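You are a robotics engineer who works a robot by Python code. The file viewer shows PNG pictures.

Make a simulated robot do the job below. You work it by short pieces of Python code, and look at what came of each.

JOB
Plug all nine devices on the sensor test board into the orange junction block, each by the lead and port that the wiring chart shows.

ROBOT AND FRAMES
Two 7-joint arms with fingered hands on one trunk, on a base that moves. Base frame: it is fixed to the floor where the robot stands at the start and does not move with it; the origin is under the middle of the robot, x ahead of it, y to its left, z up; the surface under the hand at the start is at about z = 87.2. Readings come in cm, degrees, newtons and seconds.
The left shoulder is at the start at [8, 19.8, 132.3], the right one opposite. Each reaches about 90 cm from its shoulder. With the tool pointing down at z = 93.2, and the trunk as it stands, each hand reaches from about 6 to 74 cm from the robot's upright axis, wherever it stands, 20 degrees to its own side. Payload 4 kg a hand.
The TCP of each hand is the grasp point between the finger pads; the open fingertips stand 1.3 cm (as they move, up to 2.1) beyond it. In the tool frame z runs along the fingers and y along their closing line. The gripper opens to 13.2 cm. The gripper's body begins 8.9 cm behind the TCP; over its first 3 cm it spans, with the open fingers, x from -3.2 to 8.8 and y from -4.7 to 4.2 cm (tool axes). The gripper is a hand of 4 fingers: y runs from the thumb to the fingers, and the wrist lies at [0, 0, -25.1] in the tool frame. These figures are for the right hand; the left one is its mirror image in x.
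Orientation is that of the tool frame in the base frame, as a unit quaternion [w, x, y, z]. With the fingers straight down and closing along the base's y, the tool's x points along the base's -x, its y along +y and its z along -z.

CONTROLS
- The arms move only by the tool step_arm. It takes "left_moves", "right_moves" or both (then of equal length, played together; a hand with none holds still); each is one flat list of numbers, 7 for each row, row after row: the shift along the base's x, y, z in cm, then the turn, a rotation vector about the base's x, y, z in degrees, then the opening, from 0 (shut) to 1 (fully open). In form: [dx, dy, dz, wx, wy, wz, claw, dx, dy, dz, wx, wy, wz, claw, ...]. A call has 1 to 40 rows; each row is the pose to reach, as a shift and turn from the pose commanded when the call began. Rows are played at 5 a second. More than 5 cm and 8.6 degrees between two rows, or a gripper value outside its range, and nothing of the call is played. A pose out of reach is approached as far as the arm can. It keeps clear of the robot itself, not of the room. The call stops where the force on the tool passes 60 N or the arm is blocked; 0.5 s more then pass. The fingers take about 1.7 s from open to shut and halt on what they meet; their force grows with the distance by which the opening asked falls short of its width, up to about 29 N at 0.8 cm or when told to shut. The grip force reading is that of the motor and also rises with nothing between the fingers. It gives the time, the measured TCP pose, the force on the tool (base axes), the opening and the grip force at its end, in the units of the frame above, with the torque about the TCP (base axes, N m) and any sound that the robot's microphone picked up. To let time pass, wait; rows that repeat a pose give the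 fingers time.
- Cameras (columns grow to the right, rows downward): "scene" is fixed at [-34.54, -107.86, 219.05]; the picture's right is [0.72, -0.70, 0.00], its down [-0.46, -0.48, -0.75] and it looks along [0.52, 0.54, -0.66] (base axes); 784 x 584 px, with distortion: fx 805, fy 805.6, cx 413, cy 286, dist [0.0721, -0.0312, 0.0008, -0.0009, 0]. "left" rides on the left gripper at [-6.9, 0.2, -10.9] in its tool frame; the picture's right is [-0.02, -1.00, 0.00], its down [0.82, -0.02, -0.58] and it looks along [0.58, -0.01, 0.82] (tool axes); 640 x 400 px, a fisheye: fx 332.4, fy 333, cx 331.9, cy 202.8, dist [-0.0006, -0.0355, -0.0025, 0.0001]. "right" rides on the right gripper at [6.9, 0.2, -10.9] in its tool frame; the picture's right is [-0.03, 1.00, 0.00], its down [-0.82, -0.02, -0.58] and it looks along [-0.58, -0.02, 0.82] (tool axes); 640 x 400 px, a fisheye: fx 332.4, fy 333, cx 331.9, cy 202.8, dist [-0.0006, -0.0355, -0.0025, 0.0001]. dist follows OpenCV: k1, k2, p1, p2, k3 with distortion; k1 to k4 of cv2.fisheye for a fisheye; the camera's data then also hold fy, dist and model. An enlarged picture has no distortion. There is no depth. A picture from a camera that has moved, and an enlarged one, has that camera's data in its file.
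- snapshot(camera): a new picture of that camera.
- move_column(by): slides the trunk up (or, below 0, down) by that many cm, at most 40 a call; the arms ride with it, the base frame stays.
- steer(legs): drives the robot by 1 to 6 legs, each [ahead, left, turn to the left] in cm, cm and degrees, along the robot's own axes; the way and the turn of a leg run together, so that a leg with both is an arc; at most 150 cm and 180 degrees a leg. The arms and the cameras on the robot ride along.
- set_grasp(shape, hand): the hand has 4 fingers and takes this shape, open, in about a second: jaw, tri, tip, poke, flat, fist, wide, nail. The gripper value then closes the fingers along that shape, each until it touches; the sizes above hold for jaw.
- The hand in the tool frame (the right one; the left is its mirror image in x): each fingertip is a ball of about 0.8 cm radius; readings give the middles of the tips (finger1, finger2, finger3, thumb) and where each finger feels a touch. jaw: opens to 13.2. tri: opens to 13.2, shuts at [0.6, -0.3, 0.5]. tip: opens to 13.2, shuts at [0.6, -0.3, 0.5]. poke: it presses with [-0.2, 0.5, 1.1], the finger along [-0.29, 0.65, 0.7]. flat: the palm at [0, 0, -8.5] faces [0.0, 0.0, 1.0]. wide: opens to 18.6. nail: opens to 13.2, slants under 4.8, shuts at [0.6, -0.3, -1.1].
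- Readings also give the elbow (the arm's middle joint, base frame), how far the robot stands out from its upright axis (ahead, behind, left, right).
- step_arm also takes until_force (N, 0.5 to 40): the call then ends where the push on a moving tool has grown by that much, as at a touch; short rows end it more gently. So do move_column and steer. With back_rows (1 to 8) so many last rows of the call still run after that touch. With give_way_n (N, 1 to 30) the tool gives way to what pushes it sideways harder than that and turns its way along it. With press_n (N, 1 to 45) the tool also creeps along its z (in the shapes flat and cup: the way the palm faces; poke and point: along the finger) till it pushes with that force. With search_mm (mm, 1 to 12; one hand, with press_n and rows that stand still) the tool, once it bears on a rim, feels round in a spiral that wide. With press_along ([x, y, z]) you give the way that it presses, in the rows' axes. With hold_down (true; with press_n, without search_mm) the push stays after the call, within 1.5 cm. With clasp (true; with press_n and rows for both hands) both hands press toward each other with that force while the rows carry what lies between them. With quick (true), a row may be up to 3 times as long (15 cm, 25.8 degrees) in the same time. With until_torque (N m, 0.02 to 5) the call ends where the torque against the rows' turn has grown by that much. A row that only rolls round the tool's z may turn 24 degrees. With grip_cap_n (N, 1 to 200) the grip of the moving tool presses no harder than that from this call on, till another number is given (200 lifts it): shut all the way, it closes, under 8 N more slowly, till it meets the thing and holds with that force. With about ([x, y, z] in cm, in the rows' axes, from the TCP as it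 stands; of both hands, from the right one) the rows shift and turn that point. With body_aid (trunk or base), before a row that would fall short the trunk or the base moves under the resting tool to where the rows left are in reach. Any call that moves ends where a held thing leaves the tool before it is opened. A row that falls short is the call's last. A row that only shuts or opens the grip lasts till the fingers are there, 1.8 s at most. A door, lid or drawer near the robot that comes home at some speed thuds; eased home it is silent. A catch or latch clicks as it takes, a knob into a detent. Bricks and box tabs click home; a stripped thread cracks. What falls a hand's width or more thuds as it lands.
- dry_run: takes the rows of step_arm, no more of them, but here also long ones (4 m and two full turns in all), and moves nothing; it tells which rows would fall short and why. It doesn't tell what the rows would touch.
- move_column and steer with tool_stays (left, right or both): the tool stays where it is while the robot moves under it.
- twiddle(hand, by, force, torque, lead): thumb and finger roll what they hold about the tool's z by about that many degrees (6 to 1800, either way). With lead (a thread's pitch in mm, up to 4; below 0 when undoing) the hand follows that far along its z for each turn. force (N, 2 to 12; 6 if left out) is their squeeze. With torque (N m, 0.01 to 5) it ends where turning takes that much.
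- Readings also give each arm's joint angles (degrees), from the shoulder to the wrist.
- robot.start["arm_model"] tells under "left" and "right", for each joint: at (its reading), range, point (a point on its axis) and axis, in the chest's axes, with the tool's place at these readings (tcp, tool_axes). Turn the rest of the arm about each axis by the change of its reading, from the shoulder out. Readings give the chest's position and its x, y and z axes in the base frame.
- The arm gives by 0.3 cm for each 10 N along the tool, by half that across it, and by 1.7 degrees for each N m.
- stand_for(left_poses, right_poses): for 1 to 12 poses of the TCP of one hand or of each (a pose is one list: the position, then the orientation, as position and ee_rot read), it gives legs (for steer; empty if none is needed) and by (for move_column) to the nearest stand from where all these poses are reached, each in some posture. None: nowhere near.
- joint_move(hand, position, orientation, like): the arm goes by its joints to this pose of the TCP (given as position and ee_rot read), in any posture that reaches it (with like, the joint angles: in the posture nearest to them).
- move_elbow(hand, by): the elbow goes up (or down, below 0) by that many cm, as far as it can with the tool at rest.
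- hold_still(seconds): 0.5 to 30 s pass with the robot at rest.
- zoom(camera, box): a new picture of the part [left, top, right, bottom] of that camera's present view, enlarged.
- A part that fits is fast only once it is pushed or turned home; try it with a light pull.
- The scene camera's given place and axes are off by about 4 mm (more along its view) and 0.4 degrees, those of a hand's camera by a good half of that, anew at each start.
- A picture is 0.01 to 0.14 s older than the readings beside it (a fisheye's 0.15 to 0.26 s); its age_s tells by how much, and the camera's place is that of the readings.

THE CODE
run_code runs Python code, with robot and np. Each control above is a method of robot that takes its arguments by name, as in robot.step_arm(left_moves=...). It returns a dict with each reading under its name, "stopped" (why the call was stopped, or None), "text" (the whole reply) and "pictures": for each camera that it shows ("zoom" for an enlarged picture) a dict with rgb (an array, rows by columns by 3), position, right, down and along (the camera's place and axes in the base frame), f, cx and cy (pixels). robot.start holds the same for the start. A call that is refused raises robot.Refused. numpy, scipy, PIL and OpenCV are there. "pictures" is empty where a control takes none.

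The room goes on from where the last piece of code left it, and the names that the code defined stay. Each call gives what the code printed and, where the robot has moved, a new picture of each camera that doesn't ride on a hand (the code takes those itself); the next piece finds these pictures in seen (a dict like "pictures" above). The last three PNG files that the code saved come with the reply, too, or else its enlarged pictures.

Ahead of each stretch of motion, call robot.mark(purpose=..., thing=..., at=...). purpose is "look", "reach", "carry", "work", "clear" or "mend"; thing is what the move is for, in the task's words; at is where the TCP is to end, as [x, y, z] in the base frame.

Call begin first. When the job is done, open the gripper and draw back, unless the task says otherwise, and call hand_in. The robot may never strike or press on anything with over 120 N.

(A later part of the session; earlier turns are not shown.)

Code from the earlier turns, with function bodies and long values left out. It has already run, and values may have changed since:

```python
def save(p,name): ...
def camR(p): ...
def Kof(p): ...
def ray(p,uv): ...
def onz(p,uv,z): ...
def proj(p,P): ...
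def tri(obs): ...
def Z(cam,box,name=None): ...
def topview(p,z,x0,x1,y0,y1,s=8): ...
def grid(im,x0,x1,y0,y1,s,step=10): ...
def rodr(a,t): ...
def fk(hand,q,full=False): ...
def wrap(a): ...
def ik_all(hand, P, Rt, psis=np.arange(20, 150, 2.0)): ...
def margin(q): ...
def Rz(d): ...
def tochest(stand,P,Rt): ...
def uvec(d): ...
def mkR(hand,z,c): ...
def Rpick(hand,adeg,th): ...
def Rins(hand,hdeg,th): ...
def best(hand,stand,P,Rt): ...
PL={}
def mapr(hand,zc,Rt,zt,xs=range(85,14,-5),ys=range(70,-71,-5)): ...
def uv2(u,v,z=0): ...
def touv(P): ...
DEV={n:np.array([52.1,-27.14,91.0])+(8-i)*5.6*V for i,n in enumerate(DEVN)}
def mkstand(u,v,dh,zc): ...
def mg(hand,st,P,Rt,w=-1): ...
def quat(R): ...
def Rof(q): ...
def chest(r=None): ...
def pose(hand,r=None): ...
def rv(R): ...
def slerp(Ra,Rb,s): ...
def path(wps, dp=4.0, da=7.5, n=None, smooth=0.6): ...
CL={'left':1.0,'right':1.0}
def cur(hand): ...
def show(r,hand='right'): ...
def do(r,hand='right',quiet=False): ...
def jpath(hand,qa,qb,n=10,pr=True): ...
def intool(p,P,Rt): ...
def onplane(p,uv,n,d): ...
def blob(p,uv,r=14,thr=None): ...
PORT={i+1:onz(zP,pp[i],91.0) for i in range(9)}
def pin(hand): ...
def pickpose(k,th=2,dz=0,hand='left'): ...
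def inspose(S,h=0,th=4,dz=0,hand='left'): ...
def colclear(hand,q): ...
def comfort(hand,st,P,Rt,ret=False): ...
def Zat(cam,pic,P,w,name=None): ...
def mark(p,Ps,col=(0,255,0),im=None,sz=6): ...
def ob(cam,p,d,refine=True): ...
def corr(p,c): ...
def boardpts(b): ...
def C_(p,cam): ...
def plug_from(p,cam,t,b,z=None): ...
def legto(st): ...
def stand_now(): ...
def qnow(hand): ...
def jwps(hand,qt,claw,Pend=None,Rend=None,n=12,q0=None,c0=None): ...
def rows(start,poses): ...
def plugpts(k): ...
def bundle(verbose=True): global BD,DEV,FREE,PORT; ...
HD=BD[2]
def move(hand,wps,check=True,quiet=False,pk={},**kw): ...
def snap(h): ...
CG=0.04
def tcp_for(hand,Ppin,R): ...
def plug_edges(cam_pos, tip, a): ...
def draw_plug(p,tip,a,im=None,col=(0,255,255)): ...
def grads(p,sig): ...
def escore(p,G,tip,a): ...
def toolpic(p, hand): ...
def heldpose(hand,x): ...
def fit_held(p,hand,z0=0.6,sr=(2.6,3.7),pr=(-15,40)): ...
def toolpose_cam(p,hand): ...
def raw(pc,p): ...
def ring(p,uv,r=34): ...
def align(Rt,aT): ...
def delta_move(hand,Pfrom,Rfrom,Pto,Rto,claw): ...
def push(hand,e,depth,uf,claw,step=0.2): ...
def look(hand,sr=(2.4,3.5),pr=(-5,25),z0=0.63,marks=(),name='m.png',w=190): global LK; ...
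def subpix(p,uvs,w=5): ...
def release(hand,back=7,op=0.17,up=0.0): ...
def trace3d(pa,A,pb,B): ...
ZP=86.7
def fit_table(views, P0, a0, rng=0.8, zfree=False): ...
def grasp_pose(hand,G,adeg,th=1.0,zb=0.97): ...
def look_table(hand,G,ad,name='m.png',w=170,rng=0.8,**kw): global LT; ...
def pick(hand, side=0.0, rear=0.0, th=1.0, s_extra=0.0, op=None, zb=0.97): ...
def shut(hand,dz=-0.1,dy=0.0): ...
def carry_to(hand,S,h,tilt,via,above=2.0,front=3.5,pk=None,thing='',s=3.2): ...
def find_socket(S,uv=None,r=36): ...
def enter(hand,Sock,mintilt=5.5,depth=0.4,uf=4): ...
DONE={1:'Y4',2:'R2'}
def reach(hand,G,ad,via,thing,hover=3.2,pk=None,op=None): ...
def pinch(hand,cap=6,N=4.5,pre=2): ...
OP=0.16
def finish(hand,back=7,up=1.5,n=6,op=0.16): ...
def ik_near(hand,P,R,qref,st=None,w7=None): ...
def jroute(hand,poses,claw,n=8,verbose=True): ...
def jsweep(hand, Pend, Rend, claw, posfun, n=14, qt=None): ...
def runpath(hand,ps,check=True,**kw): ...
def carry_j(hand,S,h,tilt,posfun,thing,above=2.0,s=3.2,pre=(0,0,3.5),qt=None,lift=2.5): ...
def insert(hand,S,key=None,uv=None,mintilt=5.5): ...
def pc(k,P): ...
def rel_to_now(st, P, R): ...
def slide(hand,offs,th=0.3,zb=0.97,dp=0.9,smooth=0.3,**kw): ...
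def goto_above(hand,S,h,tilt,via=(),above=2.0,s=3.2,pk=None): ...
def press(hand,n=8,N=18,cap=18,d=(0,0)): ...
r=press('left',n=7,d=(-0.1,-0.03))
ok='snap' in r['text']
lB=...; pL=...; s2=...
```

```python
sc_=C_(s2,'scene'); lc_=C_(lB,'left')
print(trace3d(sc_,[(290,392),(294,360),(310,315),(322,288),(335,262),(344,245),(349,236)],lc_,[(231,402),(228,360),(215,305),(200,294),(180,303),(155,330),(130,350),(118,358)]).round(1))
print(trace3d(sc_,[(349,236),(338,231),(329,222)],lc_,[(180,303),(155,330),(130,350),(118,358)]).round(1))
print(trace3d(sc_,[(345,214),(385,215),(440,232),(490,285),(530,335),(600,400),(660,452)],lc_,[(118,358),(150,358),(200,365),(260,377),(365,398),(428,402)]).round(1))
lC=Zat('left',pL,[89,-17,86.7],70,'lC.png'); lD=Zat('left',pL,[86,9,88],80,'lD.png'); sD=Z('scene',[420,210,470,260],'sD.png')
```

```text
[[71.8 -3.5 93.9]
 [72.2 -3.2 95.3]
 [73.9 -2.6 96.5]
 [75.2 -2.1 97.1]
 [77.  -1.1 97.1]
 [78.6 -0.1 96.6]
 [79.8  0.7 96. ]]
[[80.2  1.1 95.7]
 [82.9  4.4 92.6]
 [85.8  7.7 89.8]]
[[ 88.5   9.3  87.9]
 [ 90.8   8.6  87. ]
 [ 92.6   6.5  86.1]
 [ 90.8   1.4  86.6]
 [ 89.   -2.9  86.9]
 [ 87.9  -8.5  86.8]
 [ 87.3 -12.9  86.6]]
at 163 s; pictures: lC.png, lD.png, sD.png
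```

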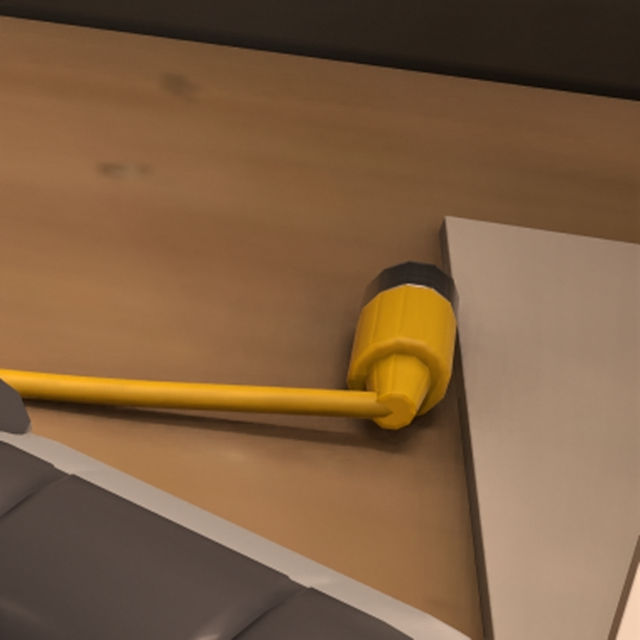

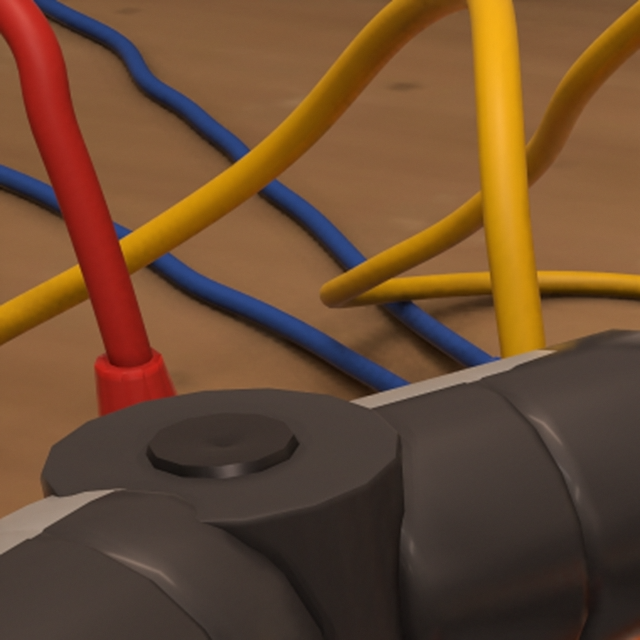

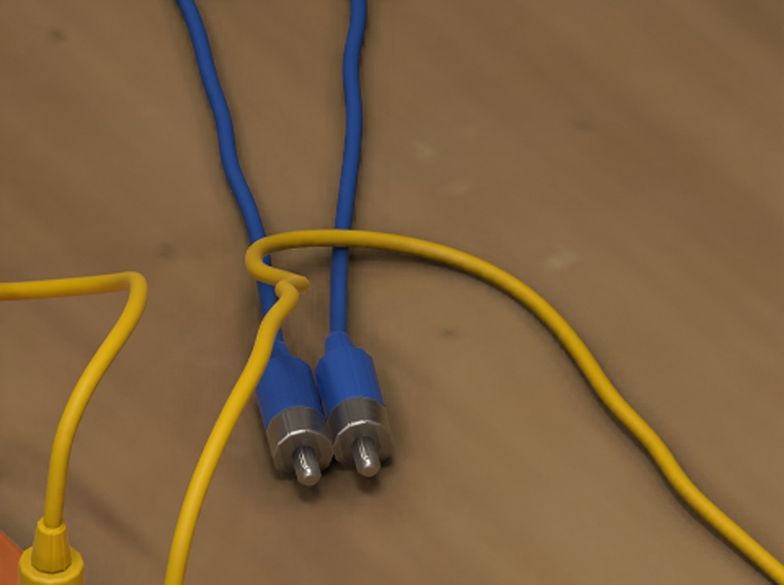

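```python
Rg=Rpick('left',-131,0); Pk=np.array([84.3,6.0,89.4]); P,Rt=pose('left')
robot.mark(purpose="mend",thing="draw the yellow lead's free plug away from the chart",at=[83.5,19,91])
w=[(P+[-0.5,-0.5,4],Rt,OP)]+jsweep('left',Pk+[0.8,0.8,12],Rg,0.32,[(P+[-0.5,-0.5,4],0.001),((68,-4,104.5),0.3),((80,3,105),0.8)])+[(Pk+[0.3,0.3,4.5],Rg,0.32)]
r=runpath('left',path([cur('left')]+w,smooth=0.5))
pL=snap('left'); save(pL,'l.png'); s2=Z('scene',[385,190,505,300],'s.png')
```

```text
q [ -54.1   -9.7   35.    50.4  -28.2 -136.9 -112.4] -> [  18.   -9.   73.   48.   59. -146. -134.]
t 167.8 stopped None | P [84.55, 6.19, 93.87] F [0.2, 0.4, -1.0] T [-0.01, 0.02, 0.02] gap 4.11 gf 0.0
  q [16.4, -11.6, 66.9, 47.4, 45.9, -128.5, -145.3] elbow [57.77, 21.17, 116.01] base [27.07, 19.0, -45.5] chest [27.19, 19.24, 138.96]
   left_fingertips: [[-1.87, 2.89, 0.62], [1.82, 2.91, 0.52], [1.84, -2.9, 0.45], [-1.88, -2.89, 0.56]]
   left joints allow a turn about the tool's z of: [30.0, -330.0]
at 168 s; pictures: scene, l.png, s.png
```

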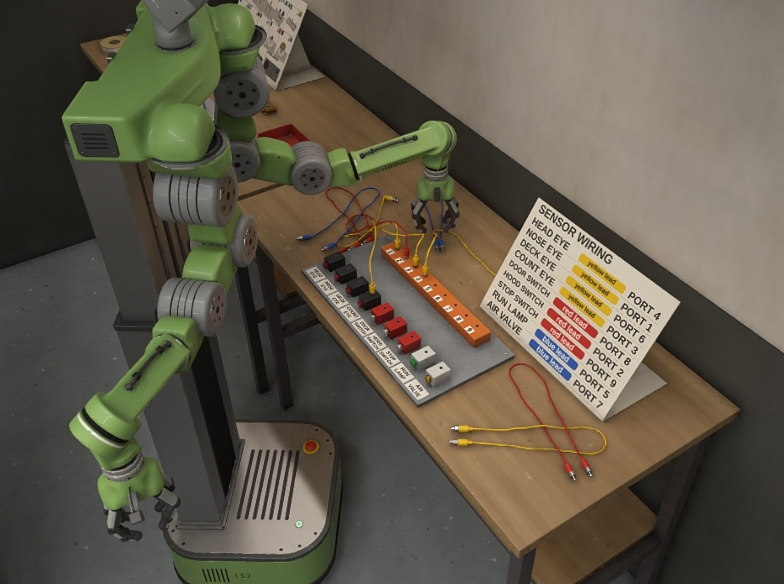

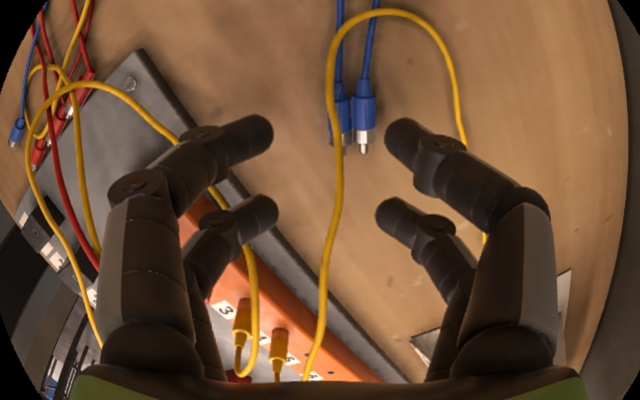

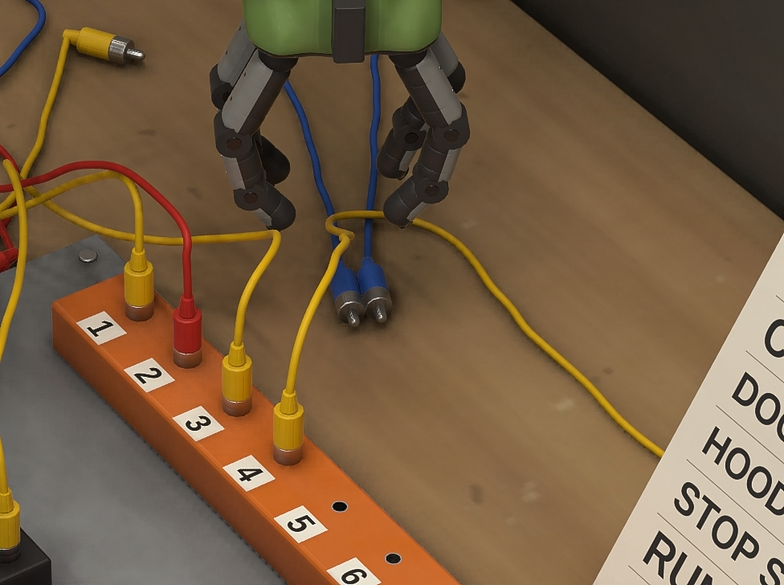

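```python
Pk=np.array([84.1,5.6,89.3])
r=move('left',[(Pk+[0,0,1],Rg,0.3),(Pk,Rg,0.25)],check=False,pk=dict(dp=1.5))
r=do(robot.step_arm(left_moves=[0,0,0,0,0,0,0.0],grip_cap_n=8),'left'); CL['left']=0.0
pL=snap('left'); save(pL,'l.png'); s2=Z('scene',[385,190,505,300],'s.png')
```

```text
t 169.3 stopped None | P [84.0, 5.7, 89.28] F [1.0, 0.3, 0.2] T [-0.01, 0.04, 0.03] gap 3.13 gf 0.1
  q [15.5, -10.2, 59.5, 47.9, 40.7, -119.8, -149.6] elbow [57.55, 21.42, 114.34] base [27.07, 19.0, -45.5] chest [27.18, 19.25, 138.96]
   left_fingertips: [[-1.91, 2.42, 0.67], [1.77, 2.45, 0.48], [1.76, -2.46, 0.49], [-1.9, -2.47, 0.58]]
   left joints allow a turn about the tool's z of: [30.0, -330.0]
t 170.8 stopped None | P [83.99, 5.72, 89.28] F [0.3, 0.4, -0.5] T [0.02, -0.03, -0.02] gap 0.01 gf 4.3
  q [15.5, -10.2, 59.5, 47.9, 40.7, -119.9, -149.6] elbow [57.42, 21.31, 114.21] base [27.07, 19.0, -45.5] chest [27.18, 19.25, 138.96]
   left_fingertips: [[-1.82, 0.7, 0.77], [1.82, 0.63, 0.74], [1.78, -0.6, 0.67], [-1.88, -0.46, 0.69]]
   left joints allow a turn about the tool's z of: [30.0, -330.0]
at 171 s; pictures: scene, l.png, s.png
```

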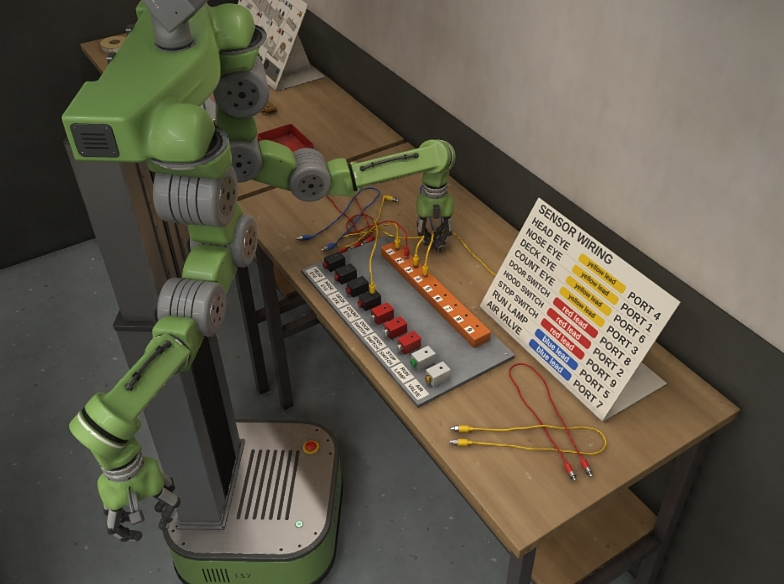

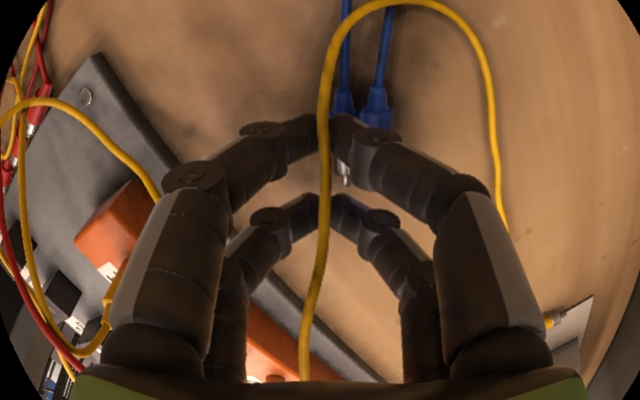

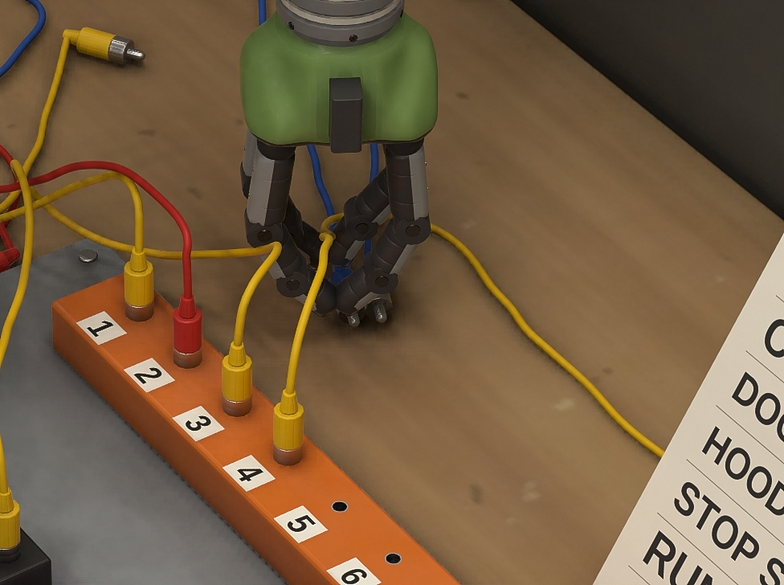

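```python
Rh=Rpick('left',-125,0)
r=move('left',[(np.array([85.5,10,90.5]),Rg,0.0),(np.array([86.5,20,91.5]),Rh,0.0)],pk=dict(dp=1.3))
pL=snap('left'); save(pL,'l.png'); s2=Z('scene',[385,180,505,300],'s.png')
```

```text
t 174.2 stopped None | P [86.42, 20.06, 91.6] F [-0.8, -0.8, 0.2] T [-0.01, -0.03, 0.01] gap 0.01 gf 7.8
  q [35.4, -17.8, 65.2, 53.9, 45.2, -126.8, -159.8] elbow [56.45, 25.71, 114.26] base [27.07, 19.0, -45.5] chest [27.17, 19.29, 138.96]
   left_fingertips: [[-1.78, 0.64, 0.7], [1.83, 0.65, 0.61], [1.77, -0.48, 0.53], [-1.96, -0.27, 0.6]]
   left joints allow a turn about the tool's z of: [20.0, -340.0]
at 175 s; pictures: scene, l.png, s.png
```

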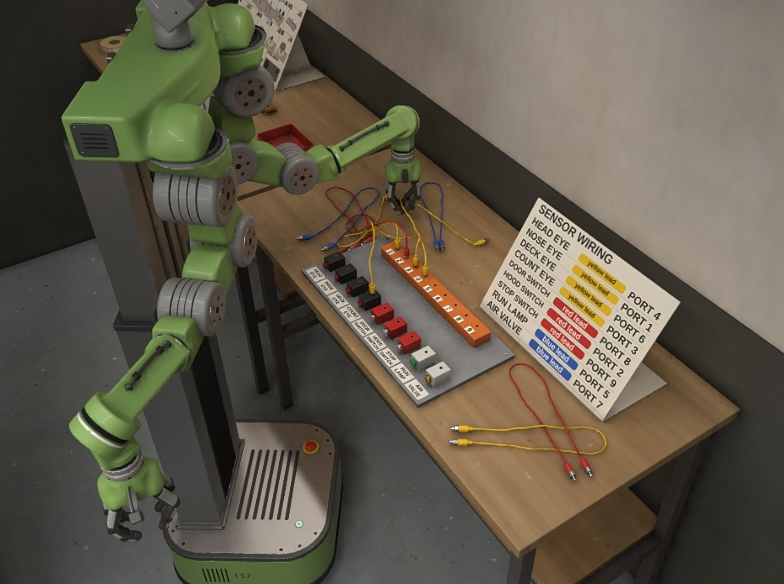

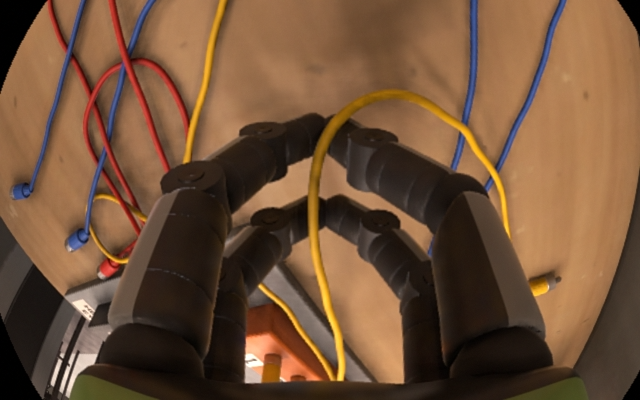

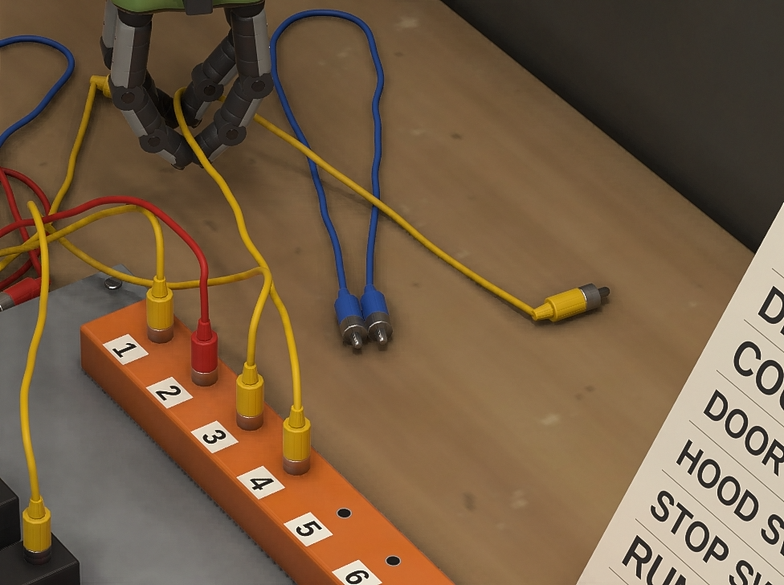

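```python
PL['Y2b'],L=plug_from(s2,'scene',(609,291),(533,315)); print(PL['Y2b'],L)
P,Rt=pose('left'); robot.mark(purpose="clear",thing="let go of the cord",at=(P+[0,0,10]).round(1).tolist())
r=move('left',[(P+[0,0,-1.5],Rt,0.45)],check=False,pk=dict(n=3))
P,Rt=pose('left')
r=move('left',[(P+[0.5,-0.5,12],Rt,0.45)],check=False)
s2=Z('scene',[385,180,505,300],'s.png')
```

```text
(array([93.79, -1.41, 86.7 ]), np.float64(-18.277479764135084)) 4.730714026982422
t 176.5 stopped None | P [86.41, 19.89, 89.93] F [-1.0, -0.6, 0.4] T [0.0, -0.01, -0.04] gap 4.09 gf 0.1
  q [35.4, -17.0, 62.5, 53.9, 43.3, -123.8, -161.6] elbow [56.47, 25.7, 113.47] base [27.07, 19.0, -45.5] chest [27.18, 19.28, 138.96]
   left_fingertips: [[-1.76, 2.3, 0.5], [1.77, 2.26, 0.46], [1.78, -2.29, 0.51], [-1.79, -3.08, 0.35]]
   left joints allow a turn about the tool's z of: [10.0, -340.0]
t 178.3 stopped None | P [87.1, 19.35, 102.0] F [0.2, -1.2, -0.6] T [0.01, 0.0, -0.01] gap 5.8 gf 0.1
  q [34.8, -19.6, 84.7, 46.4, 58.5, -145.6, -145.9] elbow [57.79, 25.04, 119.34] base [27.07, 19.0, -45.5] chest [27.19, 19.29, 138.96]
   left_fingertips: [[-1.82, 3.66, 0.46], [1.79, 3.68, 0.55], [1.87, -3.71, 0.47], [-1.73, -3.73, 0.58]]
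   left joints allow a turn about the tool's z of: [40.0, -320.0]
at 179 s; pictures: scene, s.png
```

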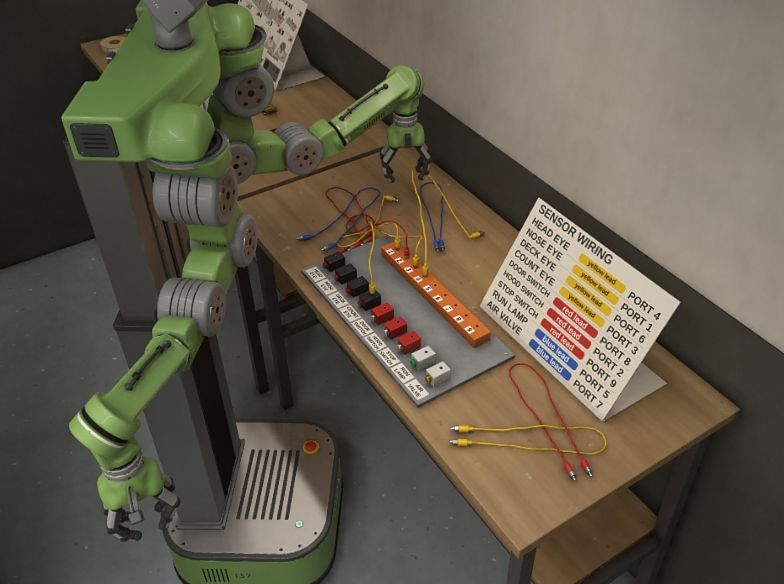

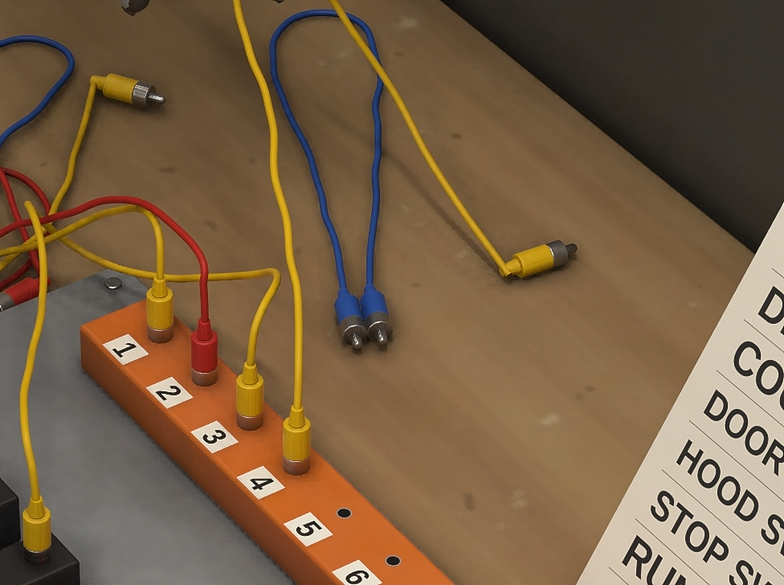

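```python
robot.mark(purpose="mend",thing="shed the cord from the fingers",at=[85,19,99])
P,Rt=pose('left')
r=do(robot.step_arm(left_moves=[-0.5,0,-1,0,0,0,1.0,-1,0,-2,0,0,0,1.0,-1.5,0,-3,0,0,0,1.0,-1.5,0,-3,0,0,0,1.0,-1.5,0,-3,0,0,0,1.0]),'left'); CL['left']=1.0
pL=snap('left'); save(pL,'l.png'); s2=Z('scene',[360,130,520,290],'s.png')
```

```text
t 180.2 stopped None | P [85.41, 19.45, 99.04] F [-0.5, -0.9, -0.8] T [0.01, 0.01, -0.02] gap 13.15 gf 0.0
  q [34.4, -23.6, 80.8, 52.1, 55.0, -141.0, -149.1] elbow [56.11, 25.85, 117.51] base [27.07, 19.0, -45.5] chest [27.17, 19.29, 138.96]
   left_fingertips: [[-1.8, 7.38, 0.49], [1.82, 7.31, 0.54], [1.77, -7.44, 0.46], [-1.81, -7.43, 0.49]]
   left joints allow a turn about the tool's z of: [40.0, -330.0]
at 181 s; pictures: scene, l.png, s.png
```

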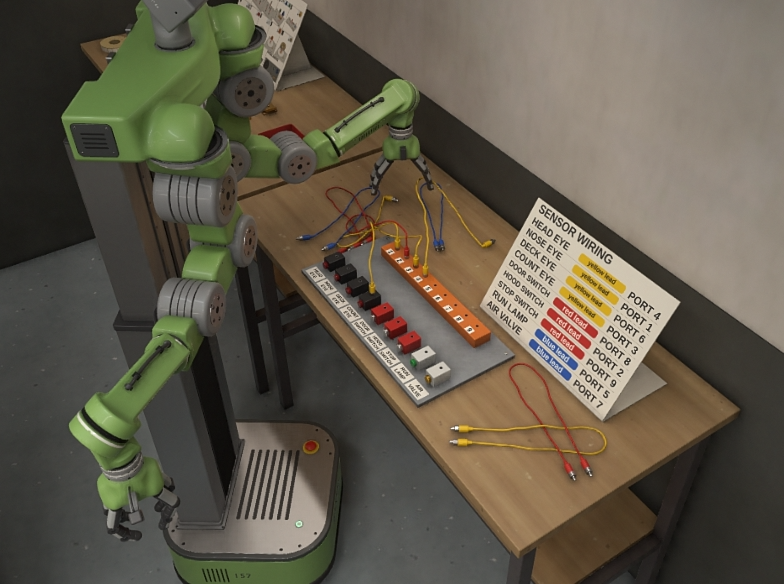

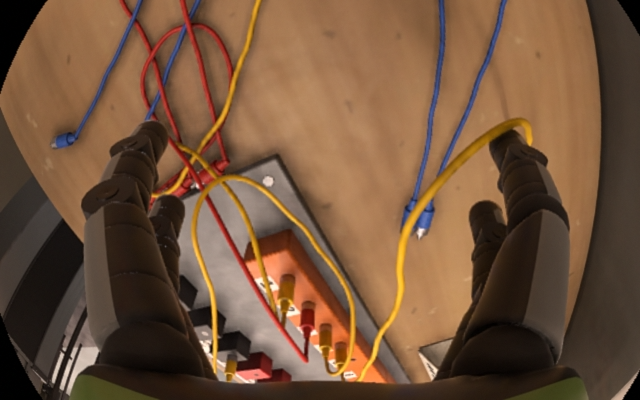

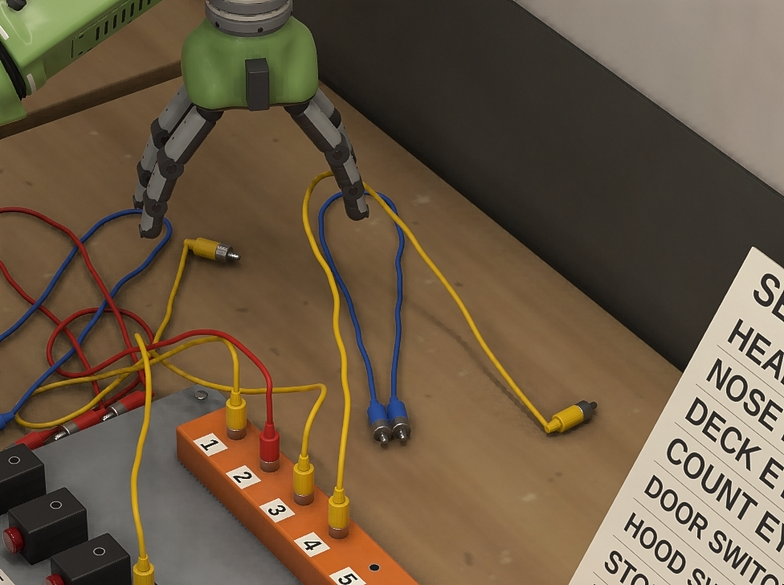

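```python
P,Rt=pose('left')
r=move('left',[(P+[-1.5,-3.5,0.5],Rt,1.0),(P+[-1.5,-4,5],Rt,1.0)],pk=dict(dp=1.8))
do(robot.hold_still(seconds=0.5),'left',quiet=True)
pL=snap('left'); save(pL,'l.png'); s2=Z('scene',[380,150,520,290],'s.png')
```

```text
t 184.2 stopped None | P [83.77, 15.36, 104.08] F [0.6, 0.3, 0.6] T [-0.03, 0.01, 0.0] gap 13.13 gf 0.1
  q [28.2, -25.7, 92.1, 47.5, 62.9, -151.0, -134.9] elbow [55.9, 24.52, 120.57] base [27.07, 19.0, -45.5] chest [27.13, 19.39, 138.76]
   left_fingertips: [[-1.8, 7.38, 0.49], [1.82, 7.31, 0.54], [1.77, -7.44, 0.46], [-1.81, -7.43, 0.49]]
   left joints allow a turn about the tool's z of: [40.0, -310.0]
at 185 s; pictures: scene, l.png, s.png
```

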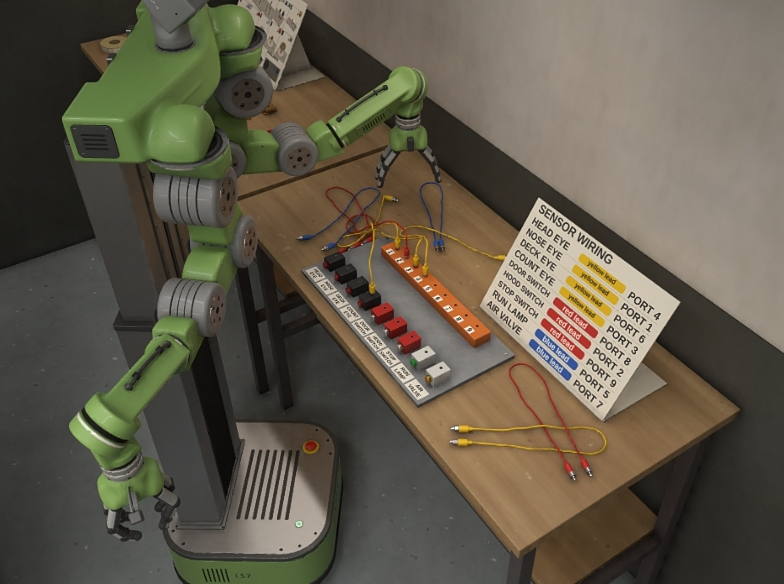

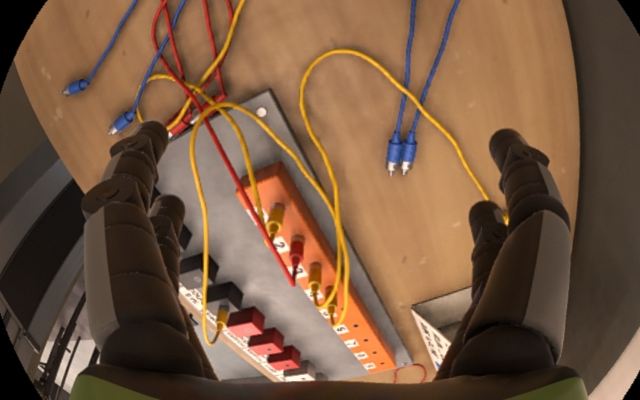

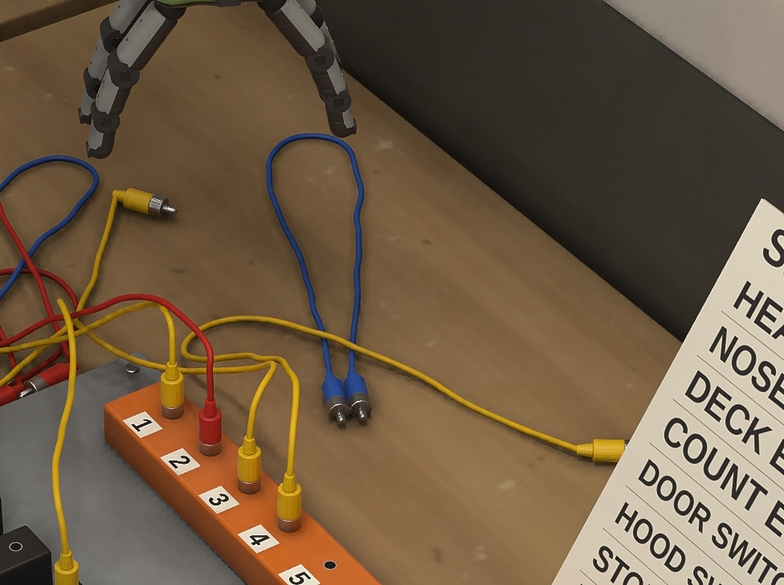

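```python
A_,B_=onz(C_(s2,'scene'),[(577,451),(627,451.5)],ZP); a=(B_-A_)/np.linalg.norm(B_-A_); PL['Y2b']=(A_+a*1.58,np.degrees(np.arctan2(a[1],a[0]))); print(PL['Y2b'],np.linalg.norm(B_-A_))
G,ad=PL['Y2b']; Pg,Rg=grasp_pose('left',G,ad,0.3); print(comfort('left',stand_now(),Pg,Rg,True))
P,Rt=pose('left'); w=[(np.array([90,0,101.]),slerp(Rt,Rg,0.7),0.3),(Pg+[0,0,7],Rg,OP),(Pg+[0,0,3.2],Rg,OP),(Pg,Rg,OP)]
print(robot.dry_run(left_moves=rows(cur('left'),path([cur('left')]+w)))['text'])
```

```text
(array([93.13, -9.43, 86.7 ]), np.float64(-45.28878289550212)) 3.0820067116256125
(28, [8, 47, 2, 34, 31, -101, -66])
every row is in reach
left fingertips at the last pose, as now bent (base frame): [[85.5, -12.1, 86.9], [88.0, -14.6, 86.9], [98.5, -4.2, 86.9], [96.0, -1.6, 86.9]]
at 185 s; pictures: scene
```

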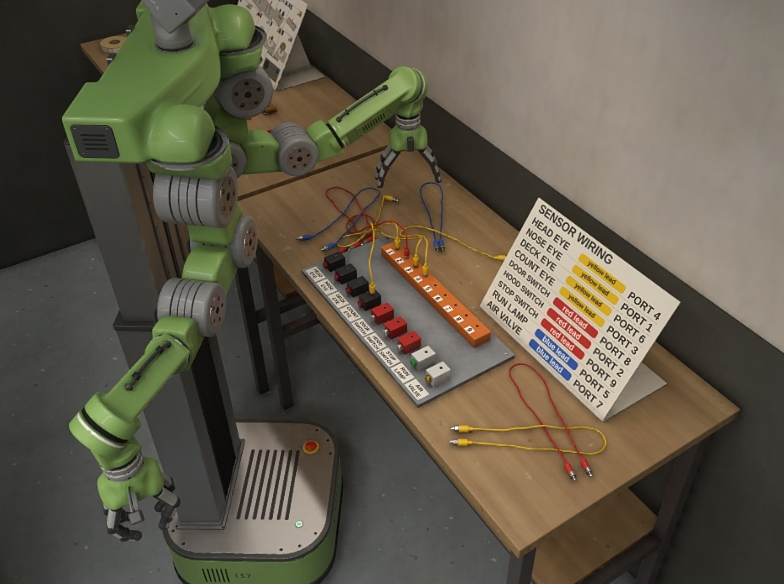

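```python
robot.mark(purpose="reach",thing="free plug of the yellow lead in port 4",at=Pg.round(1).tolist())
r=move('left',w[:3])
look_table('left',G,ad)
```

```text
t 187.7 stopped None | P [92.07, -8.18, 90.57] F [0.7, -0.8, -0.2] T [-0.01, 0.0, 0.01] gap 2.02 gf 0.0
  q [7.8, 37.7, 31.3, 15.9, 32.0, -102.2, -65.1] elbow [68.38, 10.57, 122.12] base [27.07, 19.0, -45.5] chest [27.26, 19.24, 138.15]
   left_fingertips: [[-1.8, 1.85, 0.47], [1.85, 1.9, 0.55], [1.76, -1.84, 0.5], [-1.75, -1.96, 0.61]]
   left joints allow a turn about the tool's z of: [110.0, -240.0]
plug [93.06 -9.02 86.72] head -46.5 pitch 1.9 score 2.87 shift [-0.07  0.4   0.02]
at 188 s; pictures: scene, m.png
```

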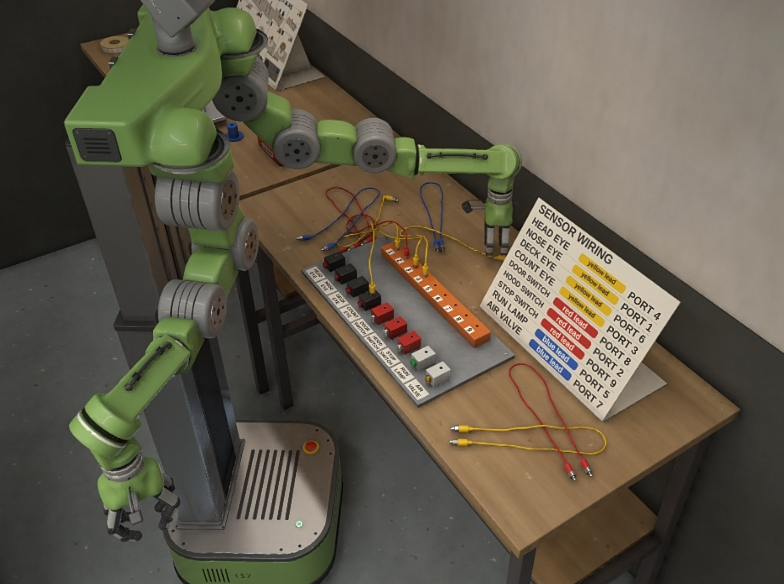

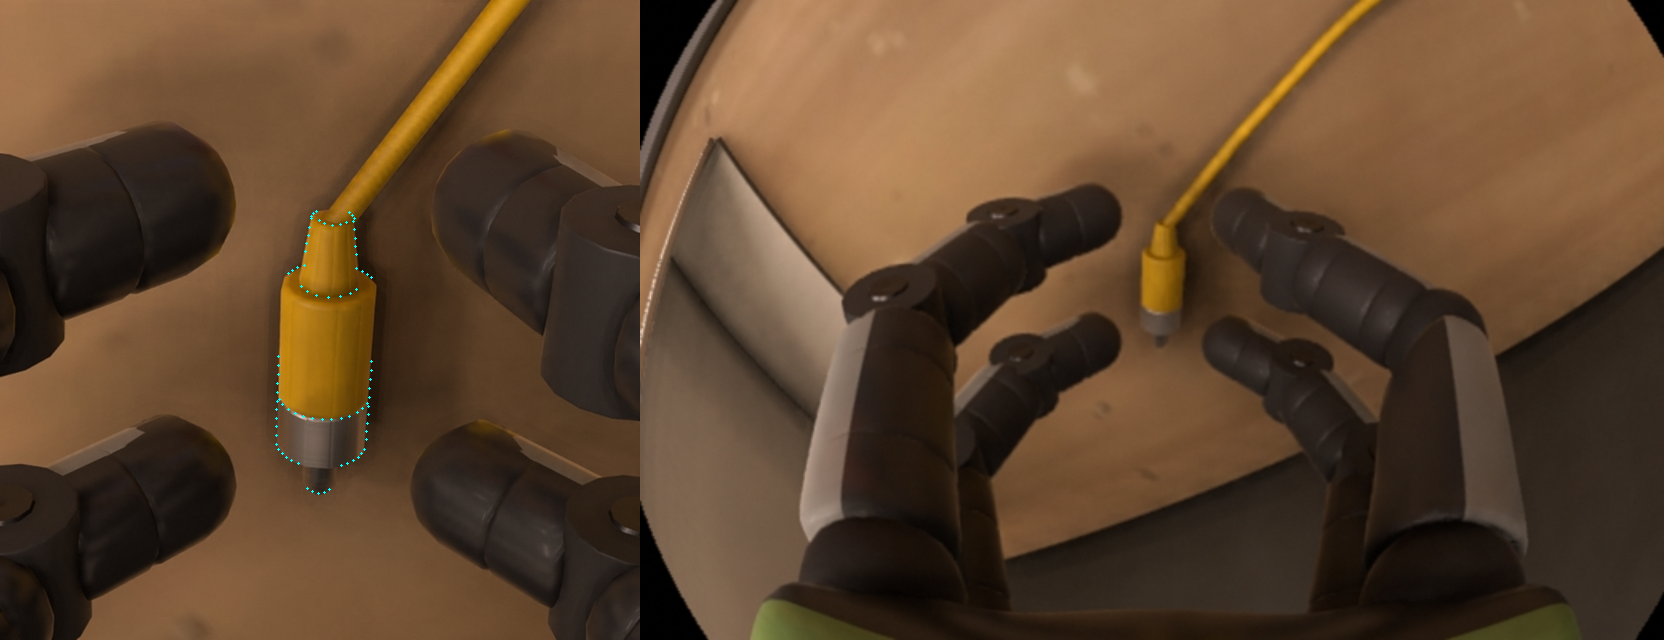

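```python
r=slide('left',[(0.15,0,2.0,0.3),(0.15,0,0.15,0.3),(0.15,0,0.12,0.15)],smooth=0)
r=pinch('left')
look('left',sr=(2.8,3.6),pr=(-4,8),z0=0.65,name='m1.png')
stC=mkstand(-32,96,-33,138.2)
print([comfort('left',stC,*inspose(DEV[n],h,3)) for n in ('HEAD','NOSE','DECK') for h in (-10,0,10)],comfort('left',stC,*pickpose('Y4b')),legto(stC))
```

```text
t 189.2 stopped None | P [91.63, -7.7, 87.49] F [0.3, 0.0, -0.7] T [0.01, -0.03, 0.01] gap 2.38 gf 0.9
  q [7.8, 37.3, 27.3, 16.9, 29.7, -97.3, -68.9] elbow [67.98, 10.97, 121.18] base [27.07, 19.0, -45.5] chest [27.23, 19.24, 138.18]
   left_fingertips: [[-1.77, 1.93, 0.55], [1.8, 2.06, 0.49], [1.83, -1.89, 0.53], [-1.77, -1.91, 0.51]]
   left joints allow a turn about the tool's z of: [100.0, -240.0]
t 190.8 stopped None | P [91.61, -7.79, 87.36] F [0.3, 0.5, 3.7] T [-0.03, -0.05, -0.04] gap 0.96 gf 6.3
  q [7.8, 37.5, 26.7, 17.0, 29.4, -96.6, -69.1] elbow [68.1, 10.73, 120.76] base [27.07, 19.0, -45.5] chest [27.21, 19.27, 138.18]
   left_fingertips: [[-1.79, 0.69, 0.25], [1.77, 1.17, 0.47], [1.72, -1.26, 0.49], [-1.74, -0.84, 0.36]]
   left_touch: [-, [1.78, 0.66, 0.59], [1.83, -0.86, 0.75], -]
   left joints allow a turn about the tool's z of: [100.0, -240.0]
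held s,pitch,y,yaw,z [ 3.49  1.54 -0.04 -0.86  0.65] score 3.05 | tip [ 95.56 -11.6   86.85] axis [ 0.7  -0.71 -0.01]
[28, 27, 24, 28, 22, 15, 20, 14, 18] 39 [-16.488171320311, 6.608408181571429, 1.7440361690483712]
at 191 s; pictures: scene, m1.png
```

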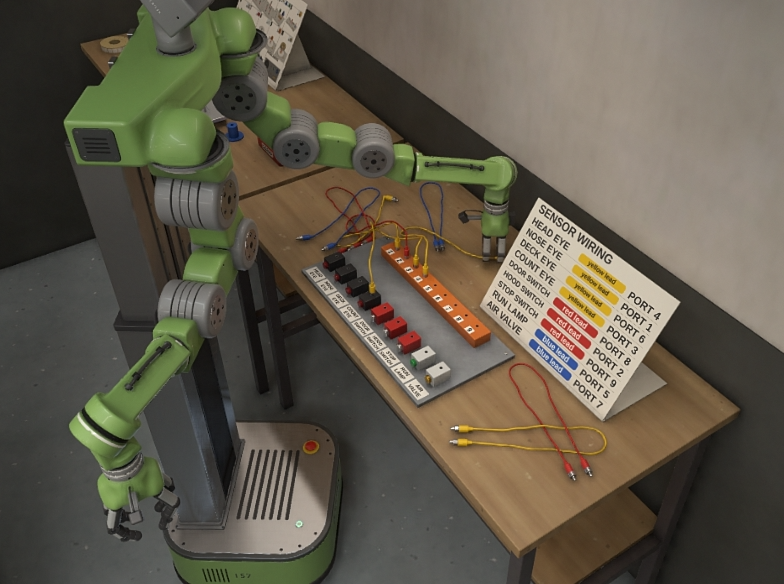

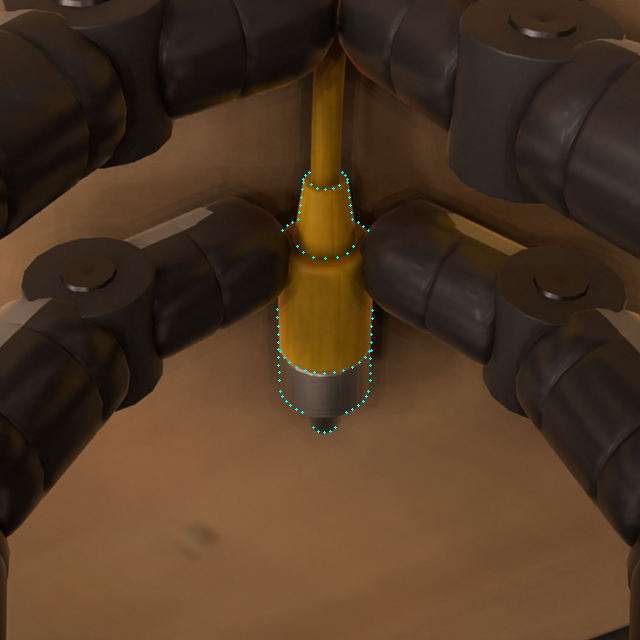

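```python
robot.mark(purpose="mend",thing="shift the pinch on the yellow plug",at=pose('left')[0].round(1).tolist())
d=uvec(LT['ad'])*0.45
r=do(robot.step_arm(left_moves=[0,0,0.1,0,0,0,0.15,float(d[0]),float(d[1]),0.1,0,0,0,0.15]),'left'); CL['left']=0.15
r=pinch('left',pre=1)
look('left',sr=(2.8,3.7),pr=(-4,8),z0=0.65,name='m1.png');
```

```text
t 191.6 stopped None | P [92.0, -8.14, 87.46] F [0.0, -0.2, 4.1] T [0.03, 0.04, 0.04] gap 1.92 gf 0.1
  q [7.6, 40.4, 23.8, 16.2, 28.8, -95.5, -69.9] elbow [68.46, 10.45, 121.39] base [27.07, 19.0, -45.5] chest [27.27, 19.25, 138.15]
   left_fingertips: [[-1.83, 1.61, 0.46], [1.88, 1.79, 0.53], [1.81, -1.81, 0.44], [-1.79, -1.68, 0.49]]
   left_touch: [[-2.15, 1.39, 1.4], [1.43, 1.68, 1.41], [1.34, -1.65, 1.39], [-2.16, -1.82, 1.35]]
   left joints allow a turn about the tool's z of: [100.0, -240.0]
t 192.7 stopped None | P [92.0, -8.13, 87.5] F [-0.6, -0.3, 4.1] T [-0.02, 0.01, -0.03] gap 1.0 gf 5.8
  q [7.6, 40.3, 23.8, 16.2, 28.8, -95.5, -69.9] elbow [68.46, 10.45, 121.39] base [27.07, 19.0, -45.5] chest [27.25, 19.29, 138.15]
   left_fingertips: [[-1.83, 1.28, 0.49], [1.78, 1.3, 0.5], [1.71, -1.27, 0.49], [-1.92, -1.23, 0.53]]
   left_touch: [-, [1.68, 1.04, 1.15], [1.76, -0.87, 0.88], -]
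   left joints allow a turn about the tool's z of: [100.0, -240.0]
held s,pitch,y,yaw,z [3.56 1.97 0.   7.5  0.64] score 2.98 | tip [ 95.39 -12.42  86.78] axis [ 0.58 -0.81 -0.02]
at 193 s; pictures: scene, m1.png
```

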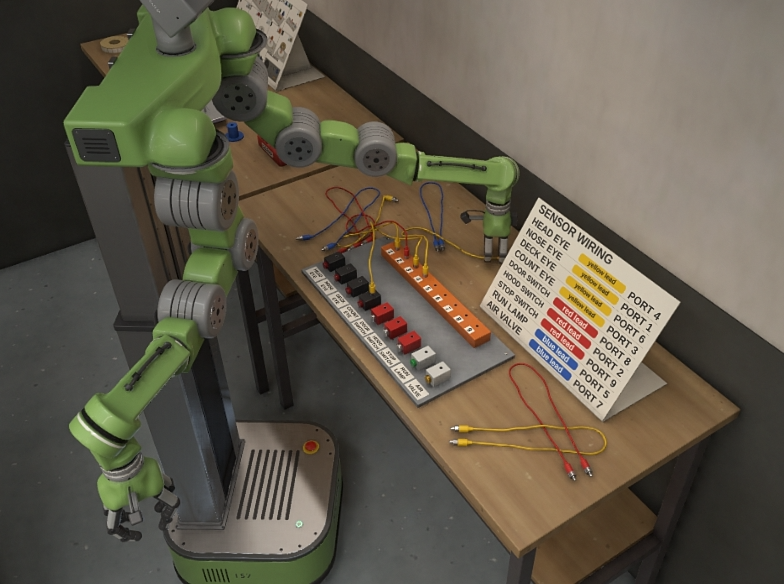

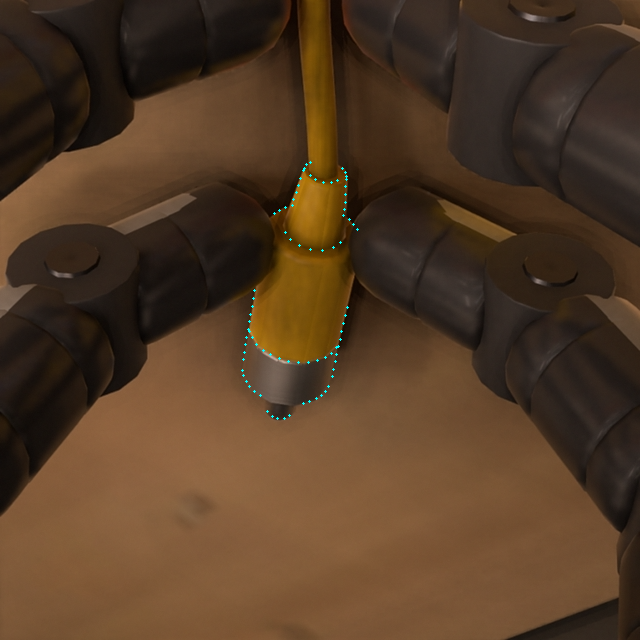

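```python
d=uvec(LT['ad']-4)*0.85
r=do(robot.step_arm(left_moves=[0,0,0.15,0,0,0,0.125,float(d[0]),float(d[1]),0.15,0,0,0,0.125]),'left'); CL['left']=0.125
r=pinch('left',pre=1)
look('left',sr=(2.5,3.8),pr=(-4,8),z0=0.65,name='m1.png');
```

```text
t 193.8 stopped None | P [92.5, -8.94, 87.4] F [-0.3, 0.2, 2.9] T [0.06, 0.0, -0.01] gap 1.7 gf 0.1
  q [7.4, 45.6, 18.2, 14.8, 27.9, -93.2, -70.6] elbow [69.23, 9.66, 122.18] base [27.07, 19.0, -45.5] chest [27.24, 19.15, 138.18]
   left_fingertips: [[-1.77, 1.47, 0.54], [1.75, 1.57, 0.49], [1.74, -1.63, 0.5], [-1.86, -1.62, 0.5]]
   left_touch: [[-2.2, 1.24, 1.42], -, [1.43, -1.42, 1.38], -]
   left joints allow a turn about the tool's z of: [100.0, -240.0]
t 195.1 stopped None | P [92.49, -8.79, 87.43] F [-0.1, 0.1, 2.8] T [-0.04, -0.04, 0.01] gap 0.74 gf 6.1
  q [7.5, 45.3, 18.4, 15.0, 27.9, -93.1, -70.8] elbow [69.31, 9.74, 122.08] base [27.07, 19.0, -45.5] chest [27.19, 19.19, 138.18]
   left_fingertips: [[-1.83, 0.76, 0.31], [1.83, 1.27, 0.5], [1.75, -1.17, 0.55], [-1.97, -0.85, 0.38]]
   left_touch: [-, [1.9, 0.71, 0.69], [1.67, -0.7, 0.83], -]
   left joints allow a turn about the tool's z of: [100.0, -240.0]
held s,pitch,y,yaw,z [3.49 1.84 0.09 6.01 0.66] score 3.02 | tip [ 95.96 -13.08  86.81] axis [ 0.6  -0.8  -0.02]
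at 195 s; pictures: scene, m1.png
```

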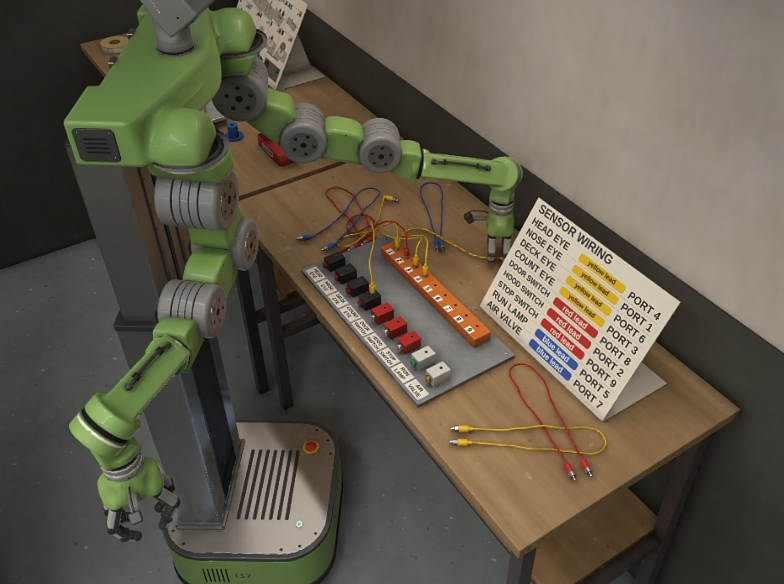

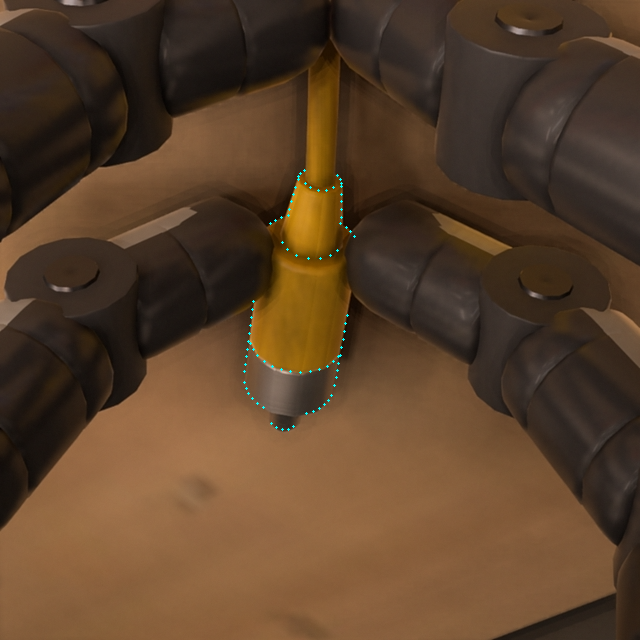

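```python
Ri=Rins('left',HD+5,3); Pi=tcp_for('left',DEV['HEAD']+[0,0,3.5+2],Ri)
robot.mark(purpose="carry",thing="yellow lead's plug to HEAD EYE",at=(Pi-[0,0,3]).round(1).tolist())
P,Rt=pose('left'); Pm=np.array([70,20,108.]); Rm=slerp(Rt,Ri,0.62)
Pn,Rn=rel_to_now(stC,Pm,Rm); print(Pn)
w=[(P+[0,0,2.5],Rt,CG),(np.array([90,-2,99.]),slerp(Rt,Rn,0.25),CG),(Pn,Rn,CG)]
r=move('left',w,pk=dict(dp=3,da=7,smooth=0.5))
if r and not r['stopped']:
    look('left',sr=(3.1,4.0),pr=(-10,16),z0=0.7,name='m1.png')
```

```text
[ 76.6   2.2 108. ]
t 198.1 stopped stopped in row 13 (left hand): the held thing left the tool; the commanded pose is now the measured one | P [81.87, 0.53, 104.45] F [-1.1, -0.2, -0.6] T [0.03, 0.01, 0.02] gap 0.55 gf 0.0
  q [-15.4, -12.3, 71.6, 48.9, 4.8, -138.8, -88.5] elbow [52.88, 16.45, 115.76] base [27.06, 19.0, -45.5] chest [27.2, 19.23, 137.85]
   left_fingertips: [[-1.81, 1.07, 0.49], [1.8, 0.98, 0.54], [1.78, -0.96, 0.55], [-1.83, -1.05, 0.62]]
   left joints allow a turn about the tool's z of: [80.0, -260.0]
   heard: thud
   stopped in row 13 (left hand): the held thing left the tool; the commanded pose is now the measured one
at 198 s; pictures: scene
```

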